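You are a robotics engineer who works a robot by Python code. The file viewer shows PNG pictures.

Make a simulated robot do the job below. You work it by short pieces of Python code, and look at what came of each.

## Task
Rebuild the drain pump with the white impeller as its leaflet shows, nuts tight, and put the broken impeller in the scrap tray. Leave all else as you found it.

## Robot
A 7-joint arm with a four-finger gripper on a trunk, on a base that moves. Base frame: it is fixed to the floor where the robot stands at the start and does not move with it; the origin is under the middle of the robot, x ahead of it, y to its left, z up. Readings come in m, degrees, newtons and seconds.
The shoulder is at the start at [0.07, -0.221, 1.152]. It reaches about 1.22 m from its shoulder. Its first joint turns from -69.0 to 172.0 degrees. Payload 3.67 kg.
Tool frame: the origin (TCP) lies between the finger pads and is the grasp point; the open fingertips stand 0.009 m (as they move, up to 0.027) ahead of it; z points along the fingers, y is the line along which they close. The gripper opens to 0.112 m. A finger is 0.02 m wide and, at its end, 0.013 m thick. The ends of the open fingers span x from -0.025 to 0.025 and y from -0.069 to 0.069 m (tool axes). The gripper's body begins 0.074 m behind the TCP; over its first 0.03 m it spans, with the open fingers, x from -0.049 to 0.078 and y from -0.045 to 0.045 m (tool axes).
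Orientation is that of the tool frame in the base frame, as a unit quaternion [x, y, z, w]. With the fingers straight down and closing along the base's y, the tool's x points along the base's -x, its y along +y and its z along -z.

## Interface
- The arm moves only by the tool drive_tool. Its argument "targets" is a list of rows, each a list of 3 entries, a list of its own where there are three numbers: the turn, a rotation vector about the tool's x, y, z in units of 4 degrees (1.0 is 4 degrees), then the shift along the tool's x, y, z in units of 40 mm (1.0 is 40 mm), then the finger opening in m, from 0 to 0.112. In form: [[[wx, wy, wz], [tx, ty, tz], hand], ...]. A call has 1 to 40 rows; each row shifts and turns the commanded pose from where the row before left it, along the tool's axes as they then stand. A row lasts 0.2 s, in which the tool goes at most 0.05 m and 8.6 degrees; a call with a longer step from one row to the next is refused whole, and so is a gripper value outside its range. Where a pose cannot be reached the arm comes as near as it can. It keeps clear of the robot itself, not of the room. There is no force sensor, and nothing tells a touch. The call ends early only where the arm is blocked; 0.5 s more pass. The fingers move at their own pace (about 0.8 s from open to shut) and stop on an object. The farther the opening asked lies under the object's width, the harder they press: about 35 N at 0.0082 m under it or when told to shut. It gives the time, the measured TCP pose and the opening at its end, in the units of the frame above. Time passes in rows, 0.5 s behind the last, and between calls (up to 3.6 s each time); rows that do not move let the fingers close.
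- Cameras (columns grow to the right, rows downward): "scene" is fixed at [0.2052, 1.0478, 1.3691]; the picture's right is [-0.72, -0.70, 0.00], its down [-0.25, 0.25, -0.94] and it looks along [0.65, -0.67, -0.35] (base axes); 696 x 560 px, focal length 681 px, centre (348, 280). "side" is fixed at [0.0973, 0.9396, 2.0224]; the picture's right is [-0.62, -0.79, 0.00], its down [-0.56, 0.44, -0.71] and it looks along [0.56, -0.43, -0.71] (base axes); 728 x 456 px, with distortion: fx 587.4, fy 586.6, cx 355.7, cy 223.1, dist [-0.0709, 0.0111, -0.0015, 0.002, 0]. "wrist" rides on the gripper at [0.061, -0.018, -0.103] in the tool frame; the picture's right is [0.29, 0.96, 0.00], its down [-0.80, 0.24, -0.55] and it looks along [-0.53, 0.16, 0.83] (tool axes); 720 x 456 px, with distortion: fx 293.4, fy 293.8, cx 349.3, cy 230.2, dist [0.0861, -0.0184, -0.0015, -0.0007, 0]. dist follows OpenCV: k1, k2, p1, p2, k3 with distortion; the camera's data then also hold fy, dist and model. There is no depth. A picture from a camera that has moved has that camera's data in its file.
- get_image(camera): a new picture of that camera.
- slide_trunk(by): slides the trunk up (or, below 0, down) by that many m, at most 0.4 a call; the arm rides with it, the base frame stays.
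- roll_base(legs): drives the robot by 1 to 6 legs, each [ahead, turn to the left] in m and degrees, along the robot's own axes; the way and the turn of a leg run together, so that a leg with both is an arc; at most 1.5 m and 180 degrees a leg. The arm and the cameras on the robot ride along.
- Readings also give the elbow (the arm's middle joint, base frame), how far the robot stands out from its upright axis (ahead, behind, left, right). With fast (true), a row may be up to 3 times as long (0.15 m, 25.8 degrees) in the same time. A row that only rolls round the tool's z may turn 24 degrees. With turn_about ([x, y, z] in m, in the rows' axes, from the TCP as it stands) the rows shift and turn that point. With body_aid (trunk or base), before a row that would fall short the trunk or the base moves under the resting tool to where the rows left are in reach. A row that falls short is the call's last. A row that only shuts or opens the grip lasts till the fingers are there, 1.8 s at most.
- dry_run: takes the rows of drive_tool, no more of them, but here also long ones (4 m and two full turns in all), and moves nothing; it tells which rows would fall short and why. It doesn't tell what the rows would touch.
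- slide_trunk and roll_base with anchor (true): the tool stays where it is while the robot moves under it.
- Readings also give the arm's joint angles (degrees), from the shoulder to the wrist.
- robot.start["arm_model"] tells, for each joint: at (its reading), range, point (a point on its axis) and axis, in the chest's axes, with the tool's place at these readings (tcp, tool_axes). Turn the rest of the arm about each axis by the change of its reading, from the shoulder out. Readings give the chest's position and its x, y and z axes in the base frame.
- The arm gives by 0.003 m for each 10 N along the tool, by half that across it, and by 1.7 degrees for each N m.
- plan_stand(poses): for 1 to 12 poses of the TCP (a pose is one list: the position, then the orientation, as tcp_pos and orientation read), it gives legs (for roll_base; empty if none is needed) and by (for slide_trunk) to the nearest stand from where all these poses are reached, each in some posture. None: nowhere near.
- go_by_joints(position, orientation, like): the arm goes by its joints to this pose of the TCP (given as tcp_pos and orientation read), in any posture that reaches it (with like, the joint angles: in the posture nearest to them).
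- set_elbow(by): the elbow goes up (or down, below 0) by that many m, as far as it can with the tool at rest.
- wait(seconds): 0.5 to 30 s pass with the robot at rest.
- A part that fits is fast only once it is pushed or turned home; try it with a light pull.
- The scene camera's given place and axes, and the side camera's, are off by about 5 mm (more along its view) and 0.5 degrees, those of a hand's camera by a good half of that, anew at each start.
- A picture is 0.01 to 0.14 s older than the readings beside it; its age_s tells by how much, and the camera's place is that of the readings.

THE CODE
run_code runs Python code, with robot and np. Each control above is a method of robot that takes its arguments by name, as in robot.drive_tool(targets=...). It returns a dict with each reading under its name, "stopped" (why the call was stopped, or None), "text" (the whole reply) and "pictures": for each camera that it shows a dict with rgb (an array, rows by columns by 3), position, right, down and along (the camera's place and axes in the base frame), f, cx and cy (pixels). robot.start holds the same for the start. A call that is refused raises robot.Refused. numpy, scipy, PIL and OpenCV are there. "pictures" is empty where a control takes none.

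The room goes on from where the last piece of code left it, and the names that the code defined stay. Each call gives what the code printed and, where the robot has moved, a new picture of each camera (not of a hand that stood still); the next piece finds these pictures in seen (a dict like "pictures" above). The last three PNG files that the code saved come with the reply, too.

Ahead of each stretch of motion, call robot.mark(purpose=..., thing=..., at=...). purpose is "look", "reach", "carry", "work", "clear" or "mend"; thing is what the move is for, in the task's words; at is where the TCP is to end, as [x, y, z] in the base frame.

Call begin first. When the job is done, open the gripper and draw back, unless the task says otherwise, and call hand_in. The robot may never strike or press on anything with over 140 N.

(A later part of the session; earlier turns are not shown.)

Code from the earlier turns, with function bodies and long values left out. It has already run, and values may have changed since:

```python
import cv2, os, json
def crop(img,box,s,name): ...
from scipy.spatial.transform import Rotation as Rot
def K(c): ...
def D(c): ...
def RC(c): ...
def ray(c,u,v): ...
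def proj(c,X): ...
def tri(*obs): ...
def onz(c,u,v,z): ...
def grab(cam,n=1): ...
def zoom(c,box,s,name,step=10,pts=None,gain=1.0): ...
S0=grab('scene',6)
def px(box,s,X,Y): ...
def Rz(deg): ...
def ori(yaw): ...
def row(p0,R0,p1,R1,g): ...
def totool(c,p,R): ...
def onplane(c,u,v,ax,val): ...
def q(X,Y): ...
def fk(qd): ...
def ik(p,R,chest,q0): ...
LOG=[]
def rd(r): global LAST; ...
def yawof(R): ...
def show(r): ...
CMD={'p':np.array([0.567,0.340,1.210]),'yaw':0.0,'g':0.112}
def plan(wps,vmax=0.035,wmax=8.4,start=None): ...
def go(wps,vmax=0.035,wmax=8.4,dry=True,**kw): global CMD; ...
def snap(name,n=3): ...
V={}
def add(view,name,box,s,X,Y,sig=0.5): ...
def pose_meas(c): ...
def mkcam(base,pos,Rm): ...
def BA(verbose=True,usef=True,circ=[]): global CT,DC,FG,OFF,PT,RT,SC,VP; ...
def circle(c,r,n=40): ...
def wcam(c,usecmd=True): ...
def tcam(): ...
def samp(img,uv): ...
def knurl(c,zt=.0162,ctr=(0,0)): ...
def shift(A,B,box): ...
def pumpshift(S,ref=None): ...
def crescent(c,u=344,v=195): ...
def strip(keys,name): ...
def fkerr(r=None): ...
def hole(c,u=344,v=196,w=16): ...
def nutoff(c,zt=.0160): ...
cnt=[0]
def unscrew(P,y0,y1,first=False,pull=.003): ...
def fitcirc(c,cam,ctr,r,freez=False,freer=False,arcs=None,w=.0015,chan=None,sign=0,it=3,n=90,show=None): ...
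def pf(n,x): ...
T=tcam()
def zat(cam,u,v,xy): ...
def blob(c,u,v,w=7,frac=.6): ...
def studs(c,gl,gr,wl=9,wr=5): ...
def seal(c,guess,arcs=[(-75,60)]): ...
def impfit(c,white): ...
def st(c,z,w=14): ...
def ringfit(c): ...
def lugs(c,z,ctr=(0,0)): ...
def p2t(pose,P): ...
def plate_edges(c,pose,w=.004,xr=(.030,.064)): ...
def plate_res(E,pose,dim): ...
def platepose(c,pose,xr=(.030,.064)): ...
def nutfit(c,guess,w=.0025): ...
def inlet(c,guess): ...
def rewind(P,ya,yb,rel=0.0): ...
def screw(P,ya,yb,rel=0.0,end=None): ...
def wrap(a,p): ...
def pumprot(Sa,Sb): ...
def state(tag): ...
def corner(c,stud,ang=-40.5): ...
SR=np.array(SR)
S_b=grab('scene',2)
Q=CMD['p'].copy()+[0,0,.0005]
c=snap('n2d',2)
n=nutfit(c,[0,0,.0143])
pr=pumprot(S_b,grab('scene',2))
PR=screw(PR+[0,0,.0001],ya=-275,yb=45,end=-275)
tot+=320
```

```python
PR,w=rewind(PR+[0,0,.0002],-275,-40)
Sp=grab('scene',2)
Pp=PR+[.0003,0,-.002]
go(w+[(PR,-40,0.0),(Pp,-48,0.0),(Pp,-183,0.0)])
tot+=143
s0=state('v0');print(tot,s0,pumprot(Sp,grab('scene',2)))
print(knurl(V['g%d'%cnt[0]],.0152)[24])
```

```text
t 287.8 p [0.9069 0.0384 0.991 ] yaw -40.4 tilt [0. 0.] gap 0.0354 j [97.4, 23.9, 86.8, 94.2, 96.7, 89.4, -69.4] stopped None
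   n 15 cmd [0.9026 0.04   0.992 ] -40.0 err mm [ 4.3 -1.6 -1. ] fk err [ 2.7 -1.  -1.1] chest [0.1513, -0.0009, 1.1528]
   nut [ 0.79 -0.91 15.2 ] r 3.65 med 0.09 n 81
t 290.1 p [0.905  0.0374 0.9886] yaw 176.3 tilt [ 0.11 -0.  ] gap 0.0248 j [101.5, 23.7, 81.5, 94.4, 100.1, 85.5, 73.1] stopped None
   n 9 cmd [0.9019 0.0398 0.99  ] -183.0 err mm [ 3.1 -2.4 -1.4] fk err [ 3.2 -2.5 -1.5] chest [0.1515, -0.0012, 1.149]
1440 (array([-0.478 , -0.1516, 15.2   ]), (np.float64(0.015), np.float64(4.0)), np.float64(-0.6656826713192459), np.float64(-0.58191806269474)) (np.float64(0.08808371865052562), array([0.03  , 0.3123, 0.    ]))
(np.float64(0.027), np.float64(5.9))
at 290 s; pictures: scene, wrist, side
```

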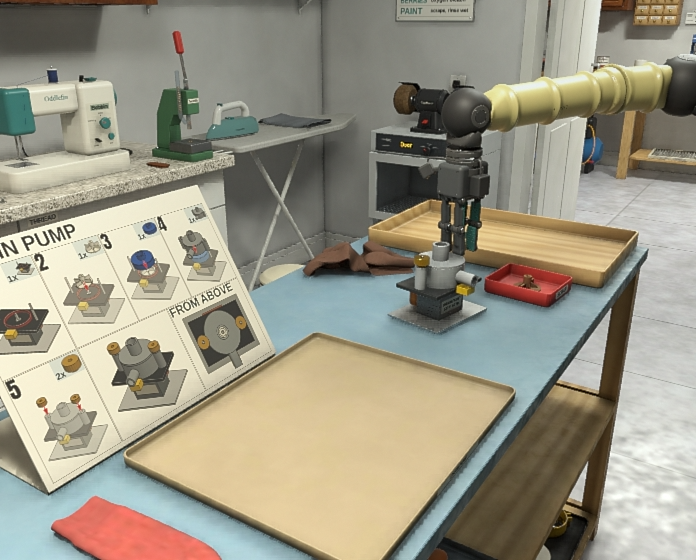

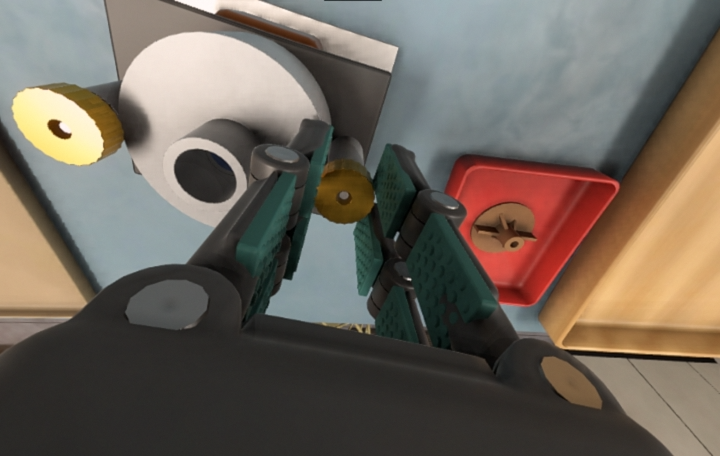

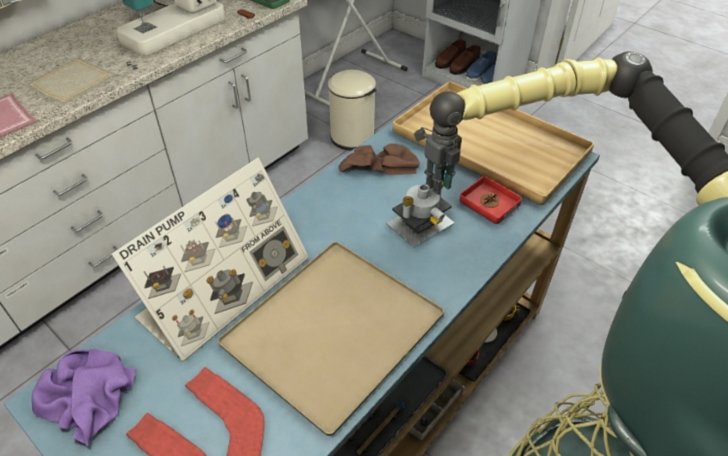

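```python
y=-183;base=(s0[2]+s0[3])/2;hist=[]
for i in range(1,6):
    y-=10;tot+=10
    go([(Pp,y,0.0)])
    s=state('v%d'%i);pr=pumprot(Sp,grab('scene',2));wu=(s[2]+s[3])/2-base
    print('>>',tot,s,'windup',round(wu,2),'pump',pr);hist.append(wu)
    if abs(pr[0])>1.2 or (len(hist)>1 and hist[-2]>1.0): break
import PIL.Image as I
im=np.hstack([cv2.resize(np.clip(V['v%d'%k]['rgb'][150:235,305:385].astype(float)*1.8,0,255).astype(np.uint8),None,fx=3.5,fy=3.5,interpolation=cv2.INTER_CUBIC) for k in range(i+1)])
I.fromarray(im).save('a.png')
```

```text
t 290.7 p [0.905  0.0373 0.9886] yaw 166.6 tilt [0.13 0.1 ] gap 0.0248 j [102.0, 23.6, 80.8, 94.4, 100.6, 84.9, 83.0] stopped None
   n 1 cmd [0.9019 0.0398 0.99  ] -193.0 err mm [ 3.1 -2.5 -1.4] fk err [ 2.9 -2.  -1.9] chest [0.1515, -0.0012, 1.149]
>> 1450 (array([-0.7434, -0.1532, 15.2   ]), (np.float64(0.11), np.float64(-0.8)), np.float64(-0.4398712607580819), np.float64(-0.5557601996275707)) windup 0.13 pump (np.float64(0.05729517894944373), array([0.0605, 0.3084, 0.    ]))
t 291.2 p [0.905  0.0373 0.9886] yaw 156.6 tilt [ 0.11 -0.02] gap 0.0248 j [102.6, 23.5, 80.0, 94.4, 101.1, 84.3, 92.8] stopped None
   n 1 cmd [0.9019 0.0398 0.99  ] -203.0 err mm [ 3.1 -2.5 -1.4] fk err [ 2.9 -1.8 -1.8] chest [0.1514, -0.0012, 1.149]
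>> 1460 (array([-0.6929, -0.1012, 15.2   ]), (np.float64(0.107), np.float64(2.3)), np.float64(-0.4290732135048074), np.float64(-0.460434726532867)) windup 0.18 pump (np.float64(0.1553922365414021), array([-0.0178,  0.5129,  0.    ]))
t 291.7 p [0.9048 0.0374 0.9885] yaw 147.1 tilt [ 0.11 -0.03] gap 0.0248 j [102.2, 23.5, 80.1, 94.6, 100.6, 84.2, 102.5] stopped None
   n 1 cmd [0.9019 0.0398 0.99  ] -213.0 err mm [ 2.9 -2.4 -1.5] fk err [ 1.7  0.  -0.3] chest [0.151, -0.0001, 1.1548]
>> 1470 (array([-0.5671, -0.1205, 15.2   ]), (np.float64(0.102), np.float64(5.6)), np.float64(0.1174078900967288), np.float64(0.10459293925714519)) windup 0.73 pump (np.float64(0.08845144556212597), array([-0.0301,  0.3695,  0.    ]))
t 292.2 p [0.9048 0.0374 0.9884] yaw 137.4 tilt [0.3  0.13] gap 0.0251 j [102.8, 23.5, 79.4, 94.6, 101.1, 83.6, 112.1] stopped None
   n 1 cmd [0.9019 0.0398 0.99  ] -223.0 err mm [ 2.9 -2.4 -1.6] fk err [ 2.4 -0.4  0.1] chest [0.1512, 0.0001, 1.1543]
>> 1480 (array([-0.6128, -0.1047, 15.2   ]), (np.float64(0.13), np.float64(6.5)), np.float64(0.43932989613711015), np.float64(0.31521225955179943)) windup 1.0 pump (np.float64(0.16873804131610434), array([-0.1004,  0.4946,  0.    ]))
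t 292.9 p [0.9046 0.0375 0.9883] yaw 127.4 tilt [ 0.36 -0.05] gap 0.0255 j [103.4, 23.4, 78.6, 94.7, 101.5, 83.0, 122.0] stopped None
   n 1 cmd [0.9019 0.0398 0.99  ] -233.0 err mm [ 2.7 -2.3 -1.7] fk err [ 2.1 -0.5  0. ] chest [0.1512, 0.0001, 1.1544]
>> 1490 (array([-0.4435, -0.0807, 15.2   ]), (np.float64(0.148), np.float64(-3.9)), np.float64(0.3820346640544585), np.float64(0.40085377834134306)) windup 1.02 pump (np.float64(0.2029042333837792), array([-0.0659,  0.5587,  0.    ]))
at 293 s; pictures: scene, wrist, side, a.png
```

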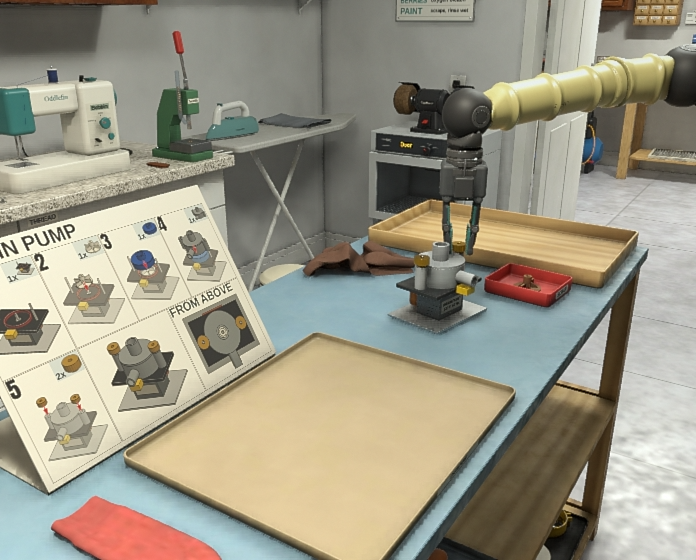

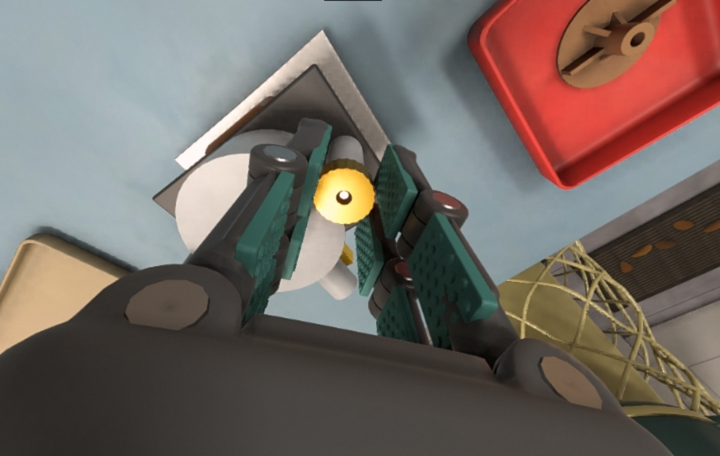

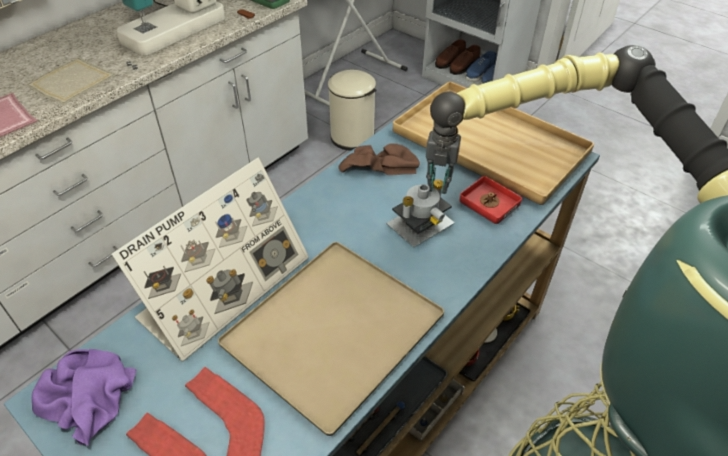

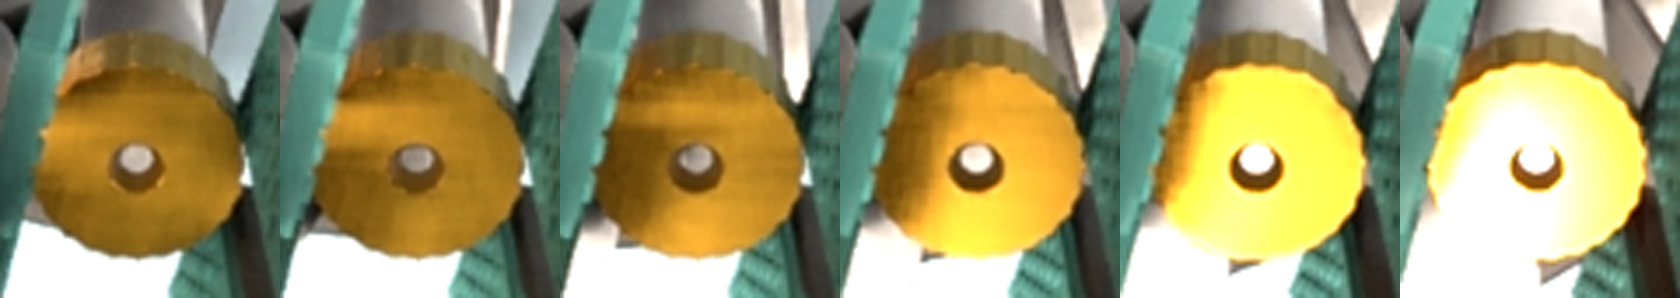

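```python
for k in ['t0','t1','t2','t3','t4','t5','t6','t7']+['v%d'%j for j in range(6)]:
    if k in V:
        n=nutfit(V[k],[0,0,.0152]);print(k,(n[0]*1000).round(2),knurl(V[k],.0152,n[0][:2])[24])
for s,r in LOG[-32:]:
    ye=wrap(yawof(Rot.from_quat(r['orientation']))-s['yaw'],360)
    print(s['p'],s['yaw'],s['g'],round(ye,2),round(wrap(yawof(fk(r['joint angles'])[1])-s['yaw'],360),2),r.get('opening',r.get('gap')))
print(LOG[-1][1].keys())
def unroll(c):
    n=nutfit(c,[0,0,.0152]);ctr=n[0][:2]
    a=np.radians(np.arange(-180,180,.25));rr=np.linspace(.0105,.0155,50)
    out=[]
    for r_ in rr:
        P=np.c_[ctr[0]+r_*np.cos(a),ctr[1]+r_*np.sin(a),.0152+0*a]
        uv=proj(T,P).astype(np.float32)
        out.append(cv2.remap(c['rgb'],uv[None,:,0],uv[None,:,1],cv2.INTER_CUBIC)[0])
    return np.array(out)
im=np.vstack([np.vstack([np.clip(unroll(V['v%d'%k]).astype(float)*1.5,0,255).astype(np.uint8).repeat(2,0),np.zeros((4,1440,3),np.uint8)]) for k in range(6)])
I.fromarray(im).save('a.png')
```

```text
t0 [ 0.13 -0.08 15.2 ] (np.float64(0.14), np.float64(-1.6))
t1 [ 0.12 -0.06 15.2 ] (np.float64(0.136), np.float64(-1.4))
t2 [ 0.1  -0.06 15.2 ] (np.float64(0.109), np.float64(-1.3))
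t3 [ 0.03 -0.05 15.2 ] (np.float64(0.147), np.float64(-0.5))
t4 [ 0.07 -0.08 15.2 ] (np.float64(0.202), np.float64(-0.7))
t5 [ 0.15 -0.1  15.2 ] (np.float64(0.078), np.float64(-2.5))
t6 [ 0.1  -0.11 15.2 ] (np.float64(0.091), np.float64(-2.3))
t7 [-0.25 -0.18 15.2 ] (np.float64(0.112), np.float64(4.8))
v0 [-0.48 -0.15 15.2 ] (np.float64(0.015), np.float64(4.0))
v1 [-0.74 -0.15 15.2 ] (np.float64(0.11), np.float64(-0.8))
v2 [-0.69 -0.1  15.2 ] (np.float64(0.107), np.float64(2.3))
v3 [-0.57 -0.12 15.2 ] (np.float64(0.102), np.float64(5.6))
v4 [-0.61 -0.1  15.2 ] (np.float64(0.13), np.float64(6.5))
v5 [-0.44 -0.08 15.2 ] (np.float64(0.148), np.float64(-3.9))
[0.9029 0.1475 0.9918] -60.0 0.036 -0.26 -0.32 None
[0.9029 0.1467 0.9898] -100.0 0.0 -0.55 -0.53 None
[0.9029 0.1467 0.9898] -110.0 0.0 -0.36 -0.5 None
[0.9029 0.1467 0.9898] -120.0 0.0 -0.41 -0.37 None
[0.9029 0.1467 0.9898] -130.0 0.0 -0.2 -0.14 None
[0.9029 0.1467 0.9898] -140.0 0.0 -0.23 -0.36 None
[0.9029 0.1467 0.9898] -150.0 0.0 0.13 0.18 None
[0.9029 0.1467 0.9898] -160.0 0.0 0.62 0.57 None
[0.9029 0.1467 0.9898] -170.0 0.0 0.78 0.79 None
[0.9029 0.1467 1.0268] -162.0 0.038 -0.17 -0.17 None
[0.8315 0.3565 0.9168] -40.0 0.04 -0.49 -0.43 None
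[0.8296 0.3575 0.8868] -40.0 0.04 -0.6 -0.66 None
[0.8292 0.3564 0.8868] -40.0 0.0 -0.6 -0.57 None
[0.9024 0.0388 1.0505] 49.0 0.0 -0.33 -0.33 None
[0.9019 0.0409 1.007 ] 49.0 0.0 -0.33 -0.32 None
[0.9019 0.0409 0.9995] 49.0 0.0 -0.33 -0.36 None
[0.9019 0.0409 0.9925] 49.0 0.0 -0.33 -0.38 None
[0.9024 0.0409 0.9922] -288.0 0.0 -0.39 -0.23 None
[0.9024 0.0409 0.9972] -288.0 0.0 -0.39 -0.23 None
[0.9019 0.0409 0.9945] 45.0 0.036 -0.44 -0.43 None
[0.903  0.04   0.9932] -275.0 0.0 -0.75 -0.71 None
[0.9026 0.04   0.9936] 45.0 0.036 -0.44 -0.34 None
[0.903  0.04   0.9923] -275.0 0.0 -0.75 -0.8 None
[0.9026 0.04   0.9928] 45.0 0.036 -0.69 -0.76 None
[0.903  0.04   0.9915] -275.0 0.0 -0.84 -0.69 None
[0.9026 0.04   0.992 ] -40.0 0.036 -0.39 -0.53 None
[0.9019 0.0398 0.99  ] -183.0 0.0 -0.67 -0.58 None
[0.9019 0.0398 0.99  ] -193.0 0.0 -0.44 -0.56 None
[0.9019 0.0398 0.99  ] -203.0 0.0 -0.43 -0.46 None
[0.9019 0.0398 0.99  ] -213.0 0.0 0.12 0.1 None
[0.9019 0.0398 0.99  ] -223.0 0.0 0.44 0.32 None
[0.9019 0.0398 0.99  ] -233.0 0.0 0.38 0.4 None
dict_keys(['stopped', 'text', 't', 'tcp_pos', 'orientation', 'finger_gap', 'joint angles', 'elbow', "joints allow a turn about the tool's z of", 'trunk travel left (down, up)', 'robot x, y, heading', 'stands out', 'chest position', 'chest axes'])
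at 293 s; pictures: a.png
```

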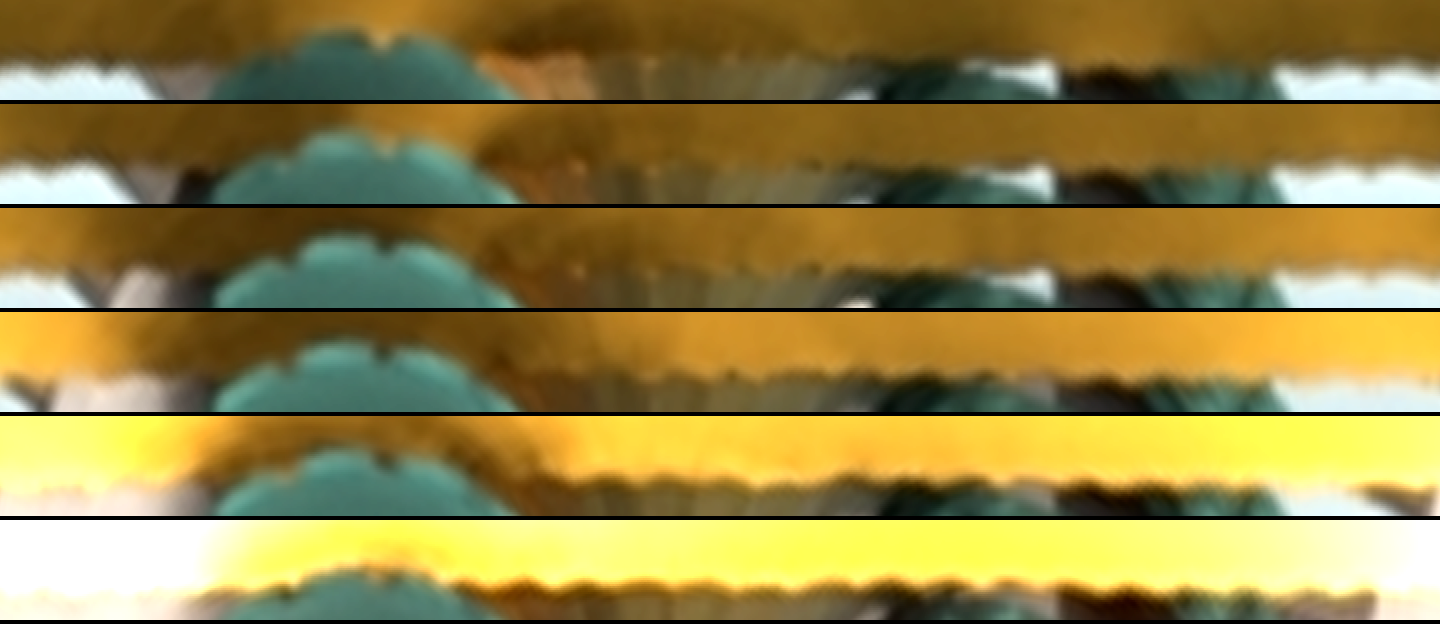

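```python
y=-255;tot+=22
go([(Pp+[0,0,.0005],y,0.0,2)])
s=state('v6');pr=pumprot(Sp,grab('scene',2));wu=(s[2]+s[3])/2-base
print('>>',tot,s,'windup',round(wu,2),'pump',pr)
im=np.vstack([np.vstack([np.clip(unroll(V['v%d'%k]).astype(float)*1.0,0,255).astype(np.uint8).repeat(2,0),np.zeros((4,1440,3),np.uint8)]) for k in range(3,7)])
I.fromarray(im).save('a.png')
```

```text
t 293.9 p [0.9038 0.0396 0.9874] yaw 105.7 tilt [0.07 0.09] gap 0.0255 j [104.2, 23.2, 77.5, 94.6, 102.5, 82.2, 143.5] stopped None
   n 3 cmd [0.9019 0.0398 0.9905] -255.0 err mm [ 1.9 -0.2 -3.1] fk err [ 0.7 -0.4 -3.1] chest [0.1502, -0.0004, 1.1519]
>> 1512 (array([-0.8752, -0.0333, 15.2   ]), (np.float64(0.129), np.float64(6.8)), np.float64(0.6873068479862923), np.float64(0.6339469834682632)) windup 1.28 pump (np.float64(1.1610220019153041), array([-0.9201,  1.414 ,  0.    ]))
at 294 s; pictures: scene, wrist, side, a.png
```

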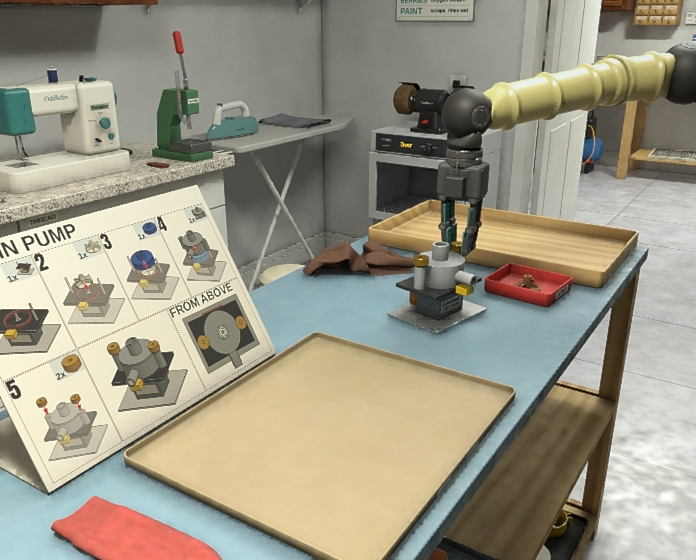

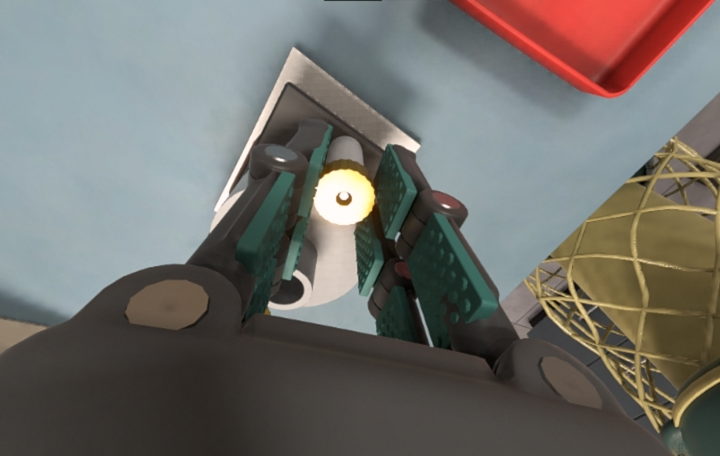

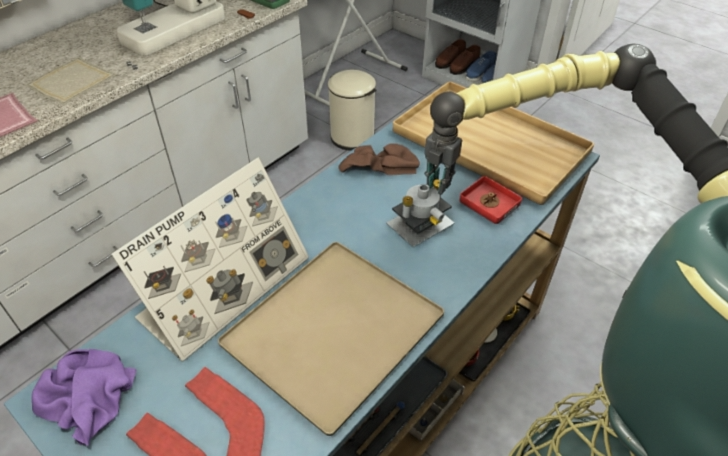

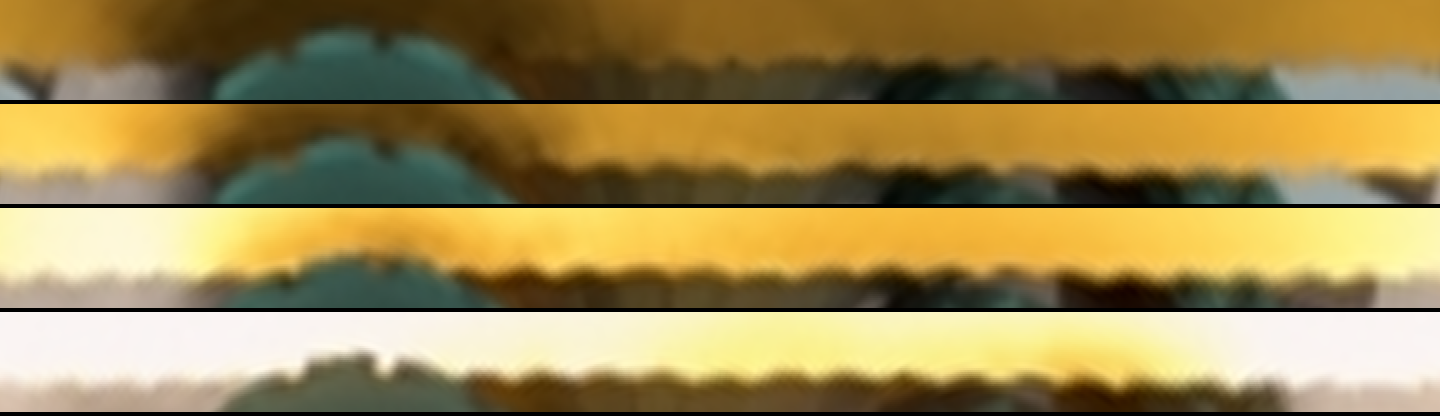

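```python
END=np.array([0.76,0.04,1.14])
robot.mark(purpose='clear',thing='second nut',at=[float(x) for x in END])
P0=CMD['p'].copy()
go([(P0+[0,0,.001],-255,0.036),(P0+[0,0,.04],-255,0.036,2),(P0+[-.02,0,.08],-255,0.07),(END,-255,0.112)])
Sf=grab('scene',4);Df=grab('side',4);Wf=grab('wrist',2)
print(pumpshift(Sf,S0),pumprot(S0,Sf))
zoom(Sf,(370,215,590,345),5,'a.png')
zoom(Df,(370,160,540,260),6,'b.png')
zoom(Sf,(0,180,290,490),3,'c.png')
```

```text
t 296.3 p [0.7635 0.0402 1.1387] yaw 104.1 tilt [ 0.02 -0.16] gap 0.1116 j [115.8, 27.3, 84.5, 109.5, 113.7, 88.8, 156.7] stopped None
   n 10 cmd [0.76 0.04 1.14] -255.0 err mm [ 3.5  0.2 -1.3] fk err [ 2.3  0.3 -1.6] chest [0.1501, -0.0003, 1.151]
c1 [-0.5259 -1.4224] 0.987 | c2 [-1.5446 -0.9811] 0.93 | c3 [-0.029  -0.1728] 0.995 | yel [-1.324  -0.4198] 0.983 | ref [ 0.199  -0.1647] 0.91 | 
None (np.float64(1.7413420457366382), array([ 0.4989, -0.6553,  0.    ]))
at 296 s; pictures: scene, wrist, side, a.png, b.png, c.png
```

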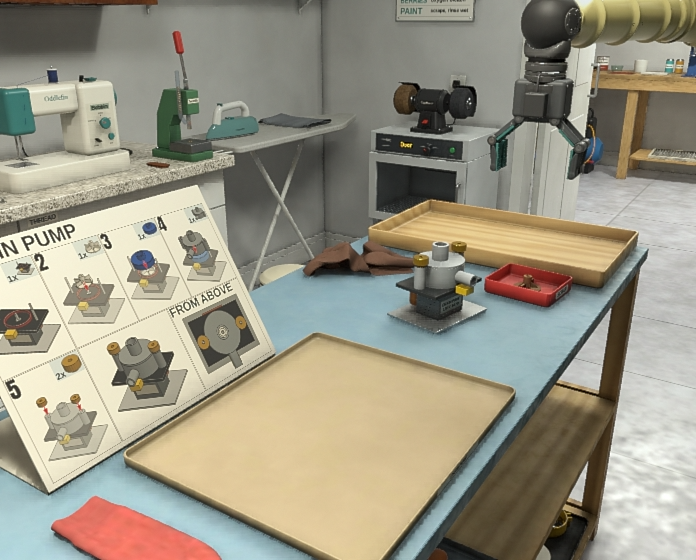

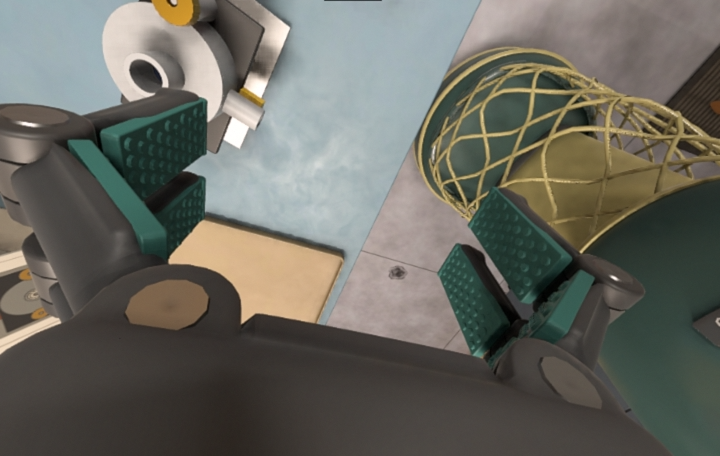

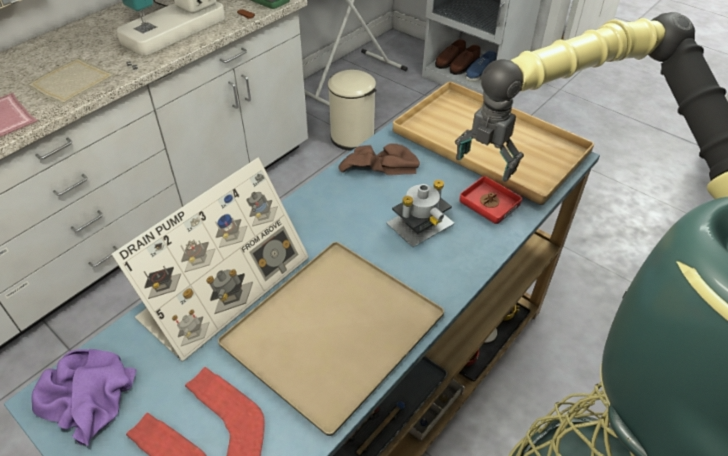

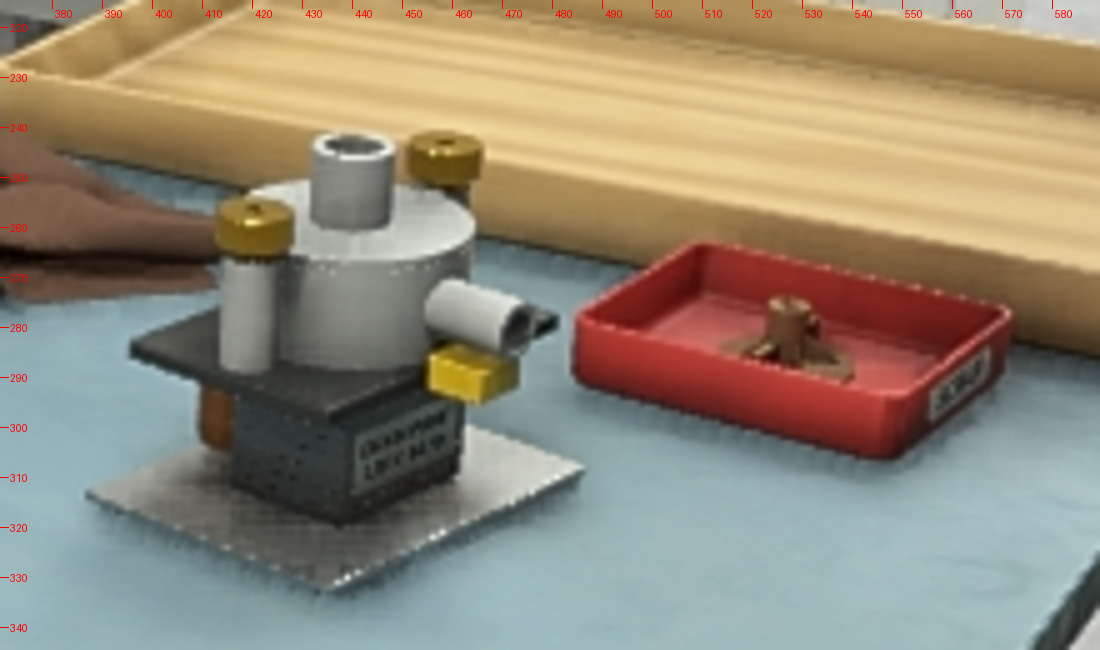

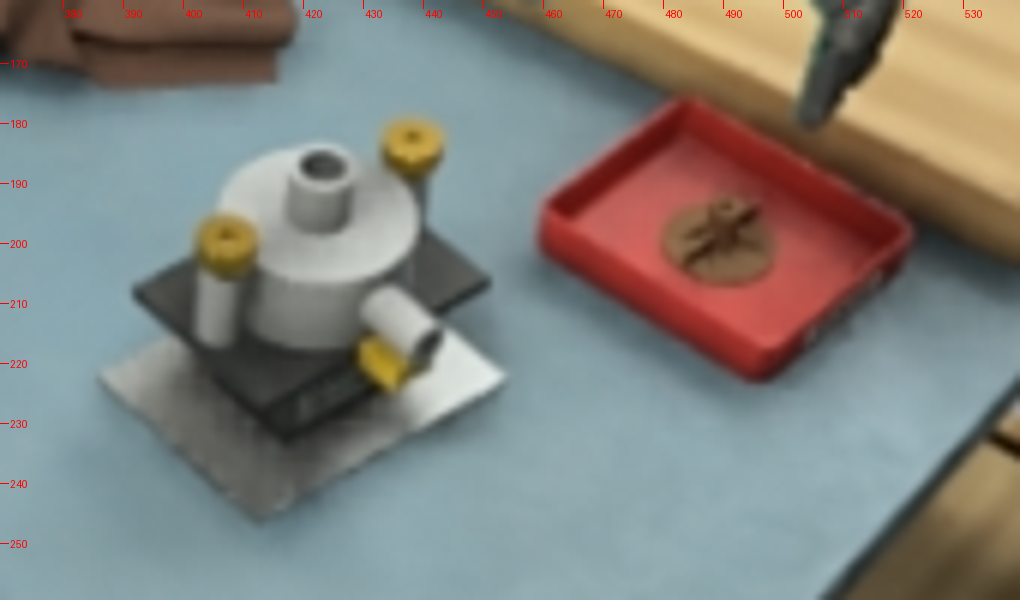

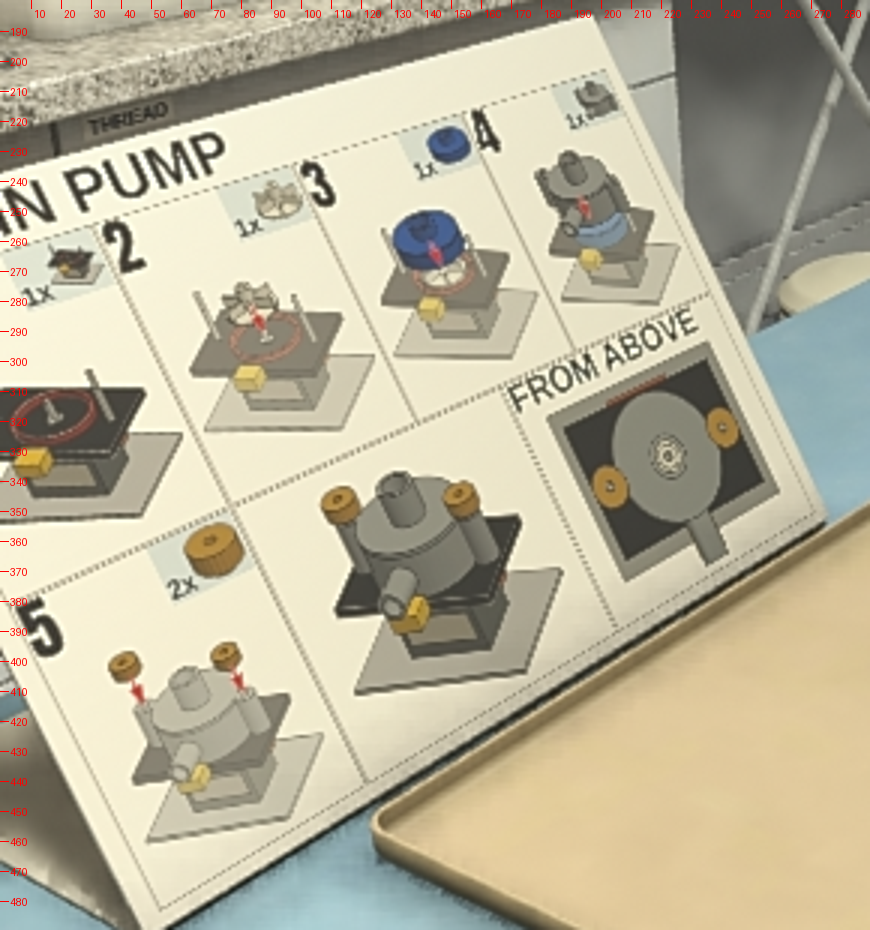

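```python
A=robot.start['pictures']['scene']['rgb'];B=Sf['rgb']
def cr(x,b,s): return cv2.resize(np.asarray(x)[b[1]:b[3],b[0]:b[2]].astype(np.uint8),None,fx=s,fy=s,interpolation=cv2.INTER_CUBIC)
I.fromarray(np.hstack([cr(S0['rgb'],(380,230,495,340),6),cr(B,(380,230,495,340),6)])).save('a.png')
A2=robot.start['pictures']['side']['rgb']
I.fromarray(np.vstack([np.hstack([A,np.asarray(B).astype(np.uint8)])])).save('b.png')
I.fromarray(np.hstack([A2,np.asarray(Df['rgb']).astype(np.uint8)])).save('c.png')
for nm,b in (('nutL',(410,250,432,270)),('nutR',(449,238,469,255)),('inlet',(428,238,452,260)),('plate',(394,278,440,300))):
    print(nm,shift(S0,Sf,b))
```

```text
nutL (array([-0.9776, -0.609 ], dtype=float32), 0.968)
nutR (array([ 0.4356, -0.3615], dtype=float32), 0.99)
inlet (array([-0.6183, -0.6549], dtype=float32), 0.975)
plate (array([-0.9173, -1.1871], dtype=float32), 0.988)
at 296 s; pictures: a.png, b.png, c.png
```

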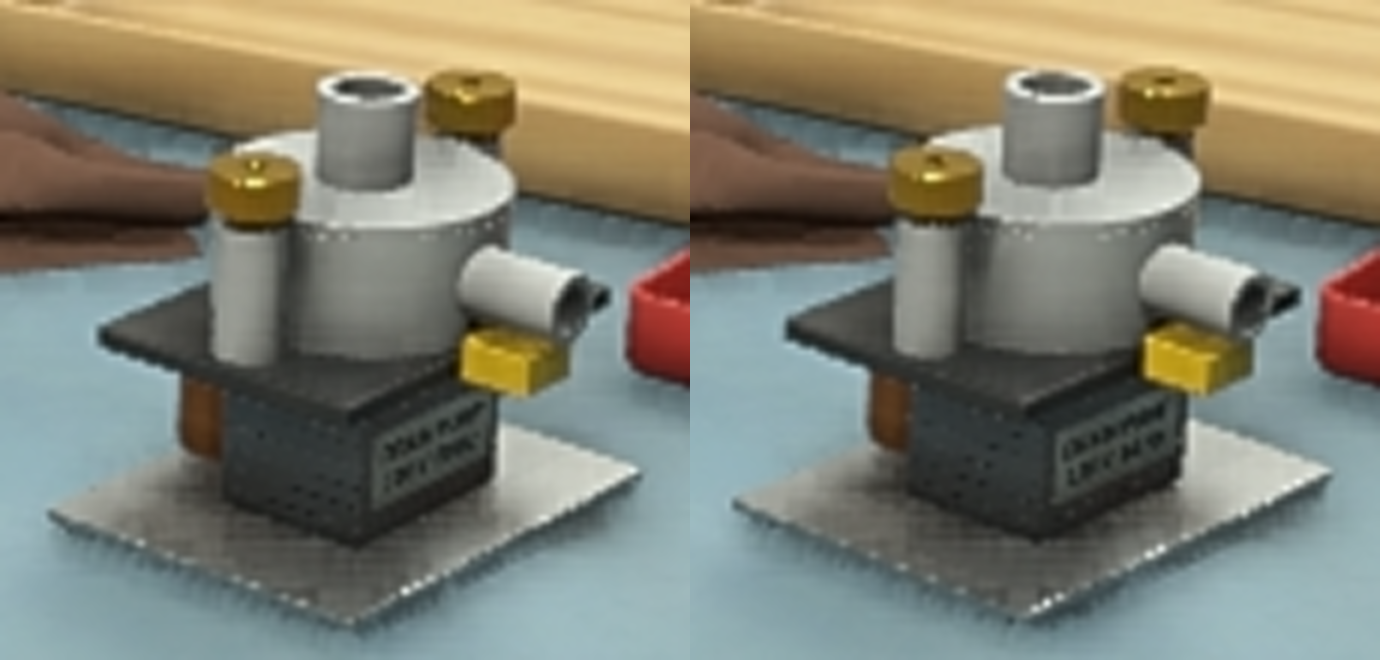

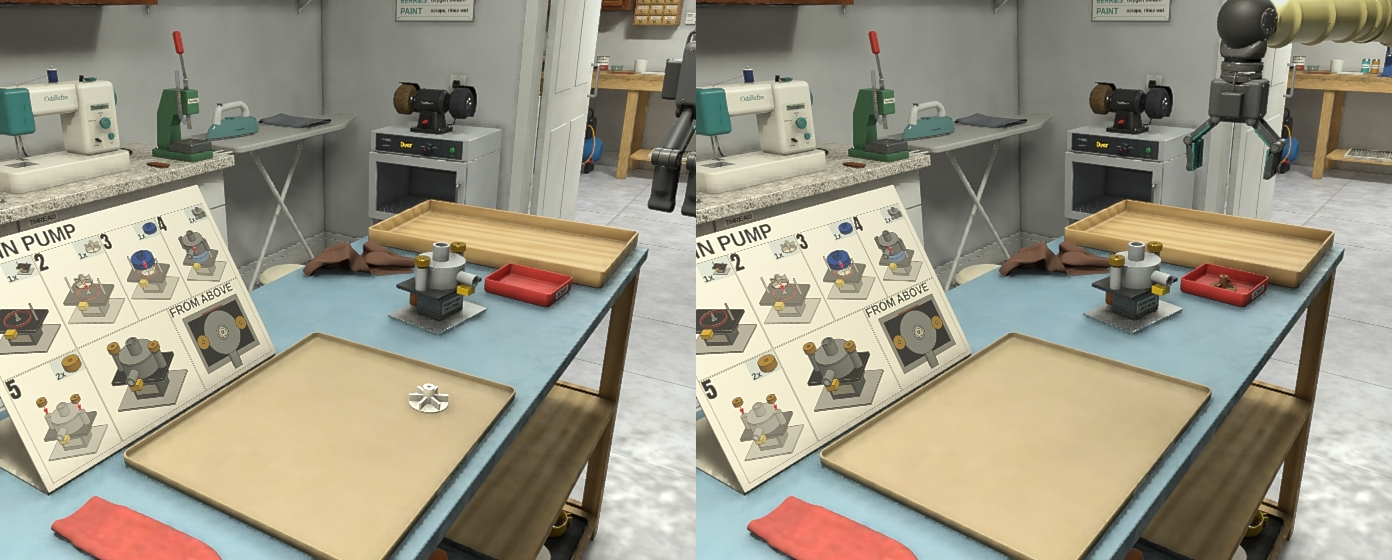

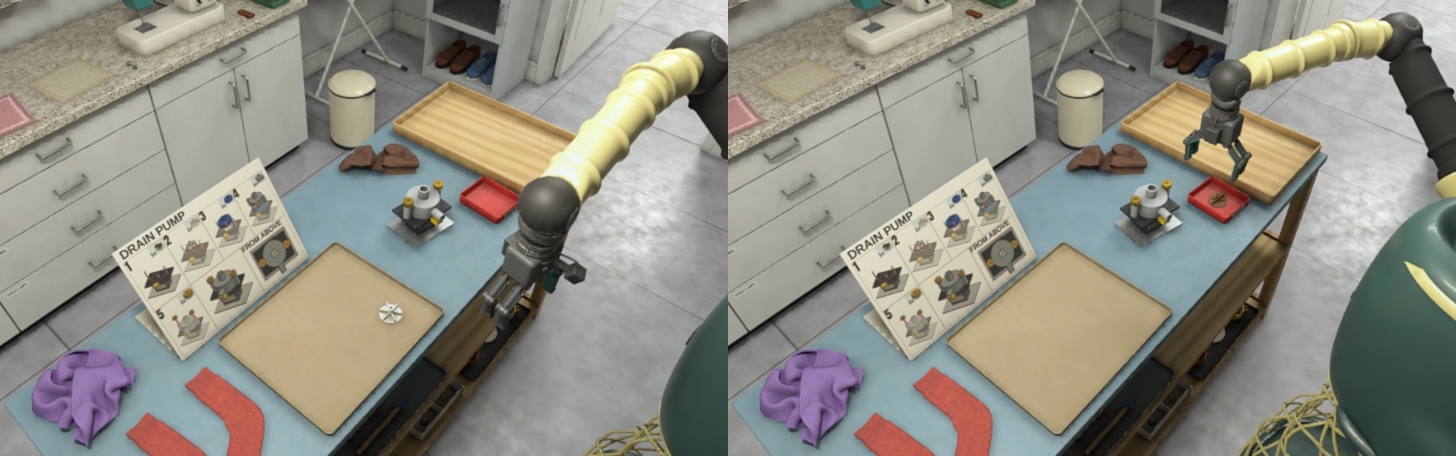

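Request:
hand_in()

```text
Handed in.
```

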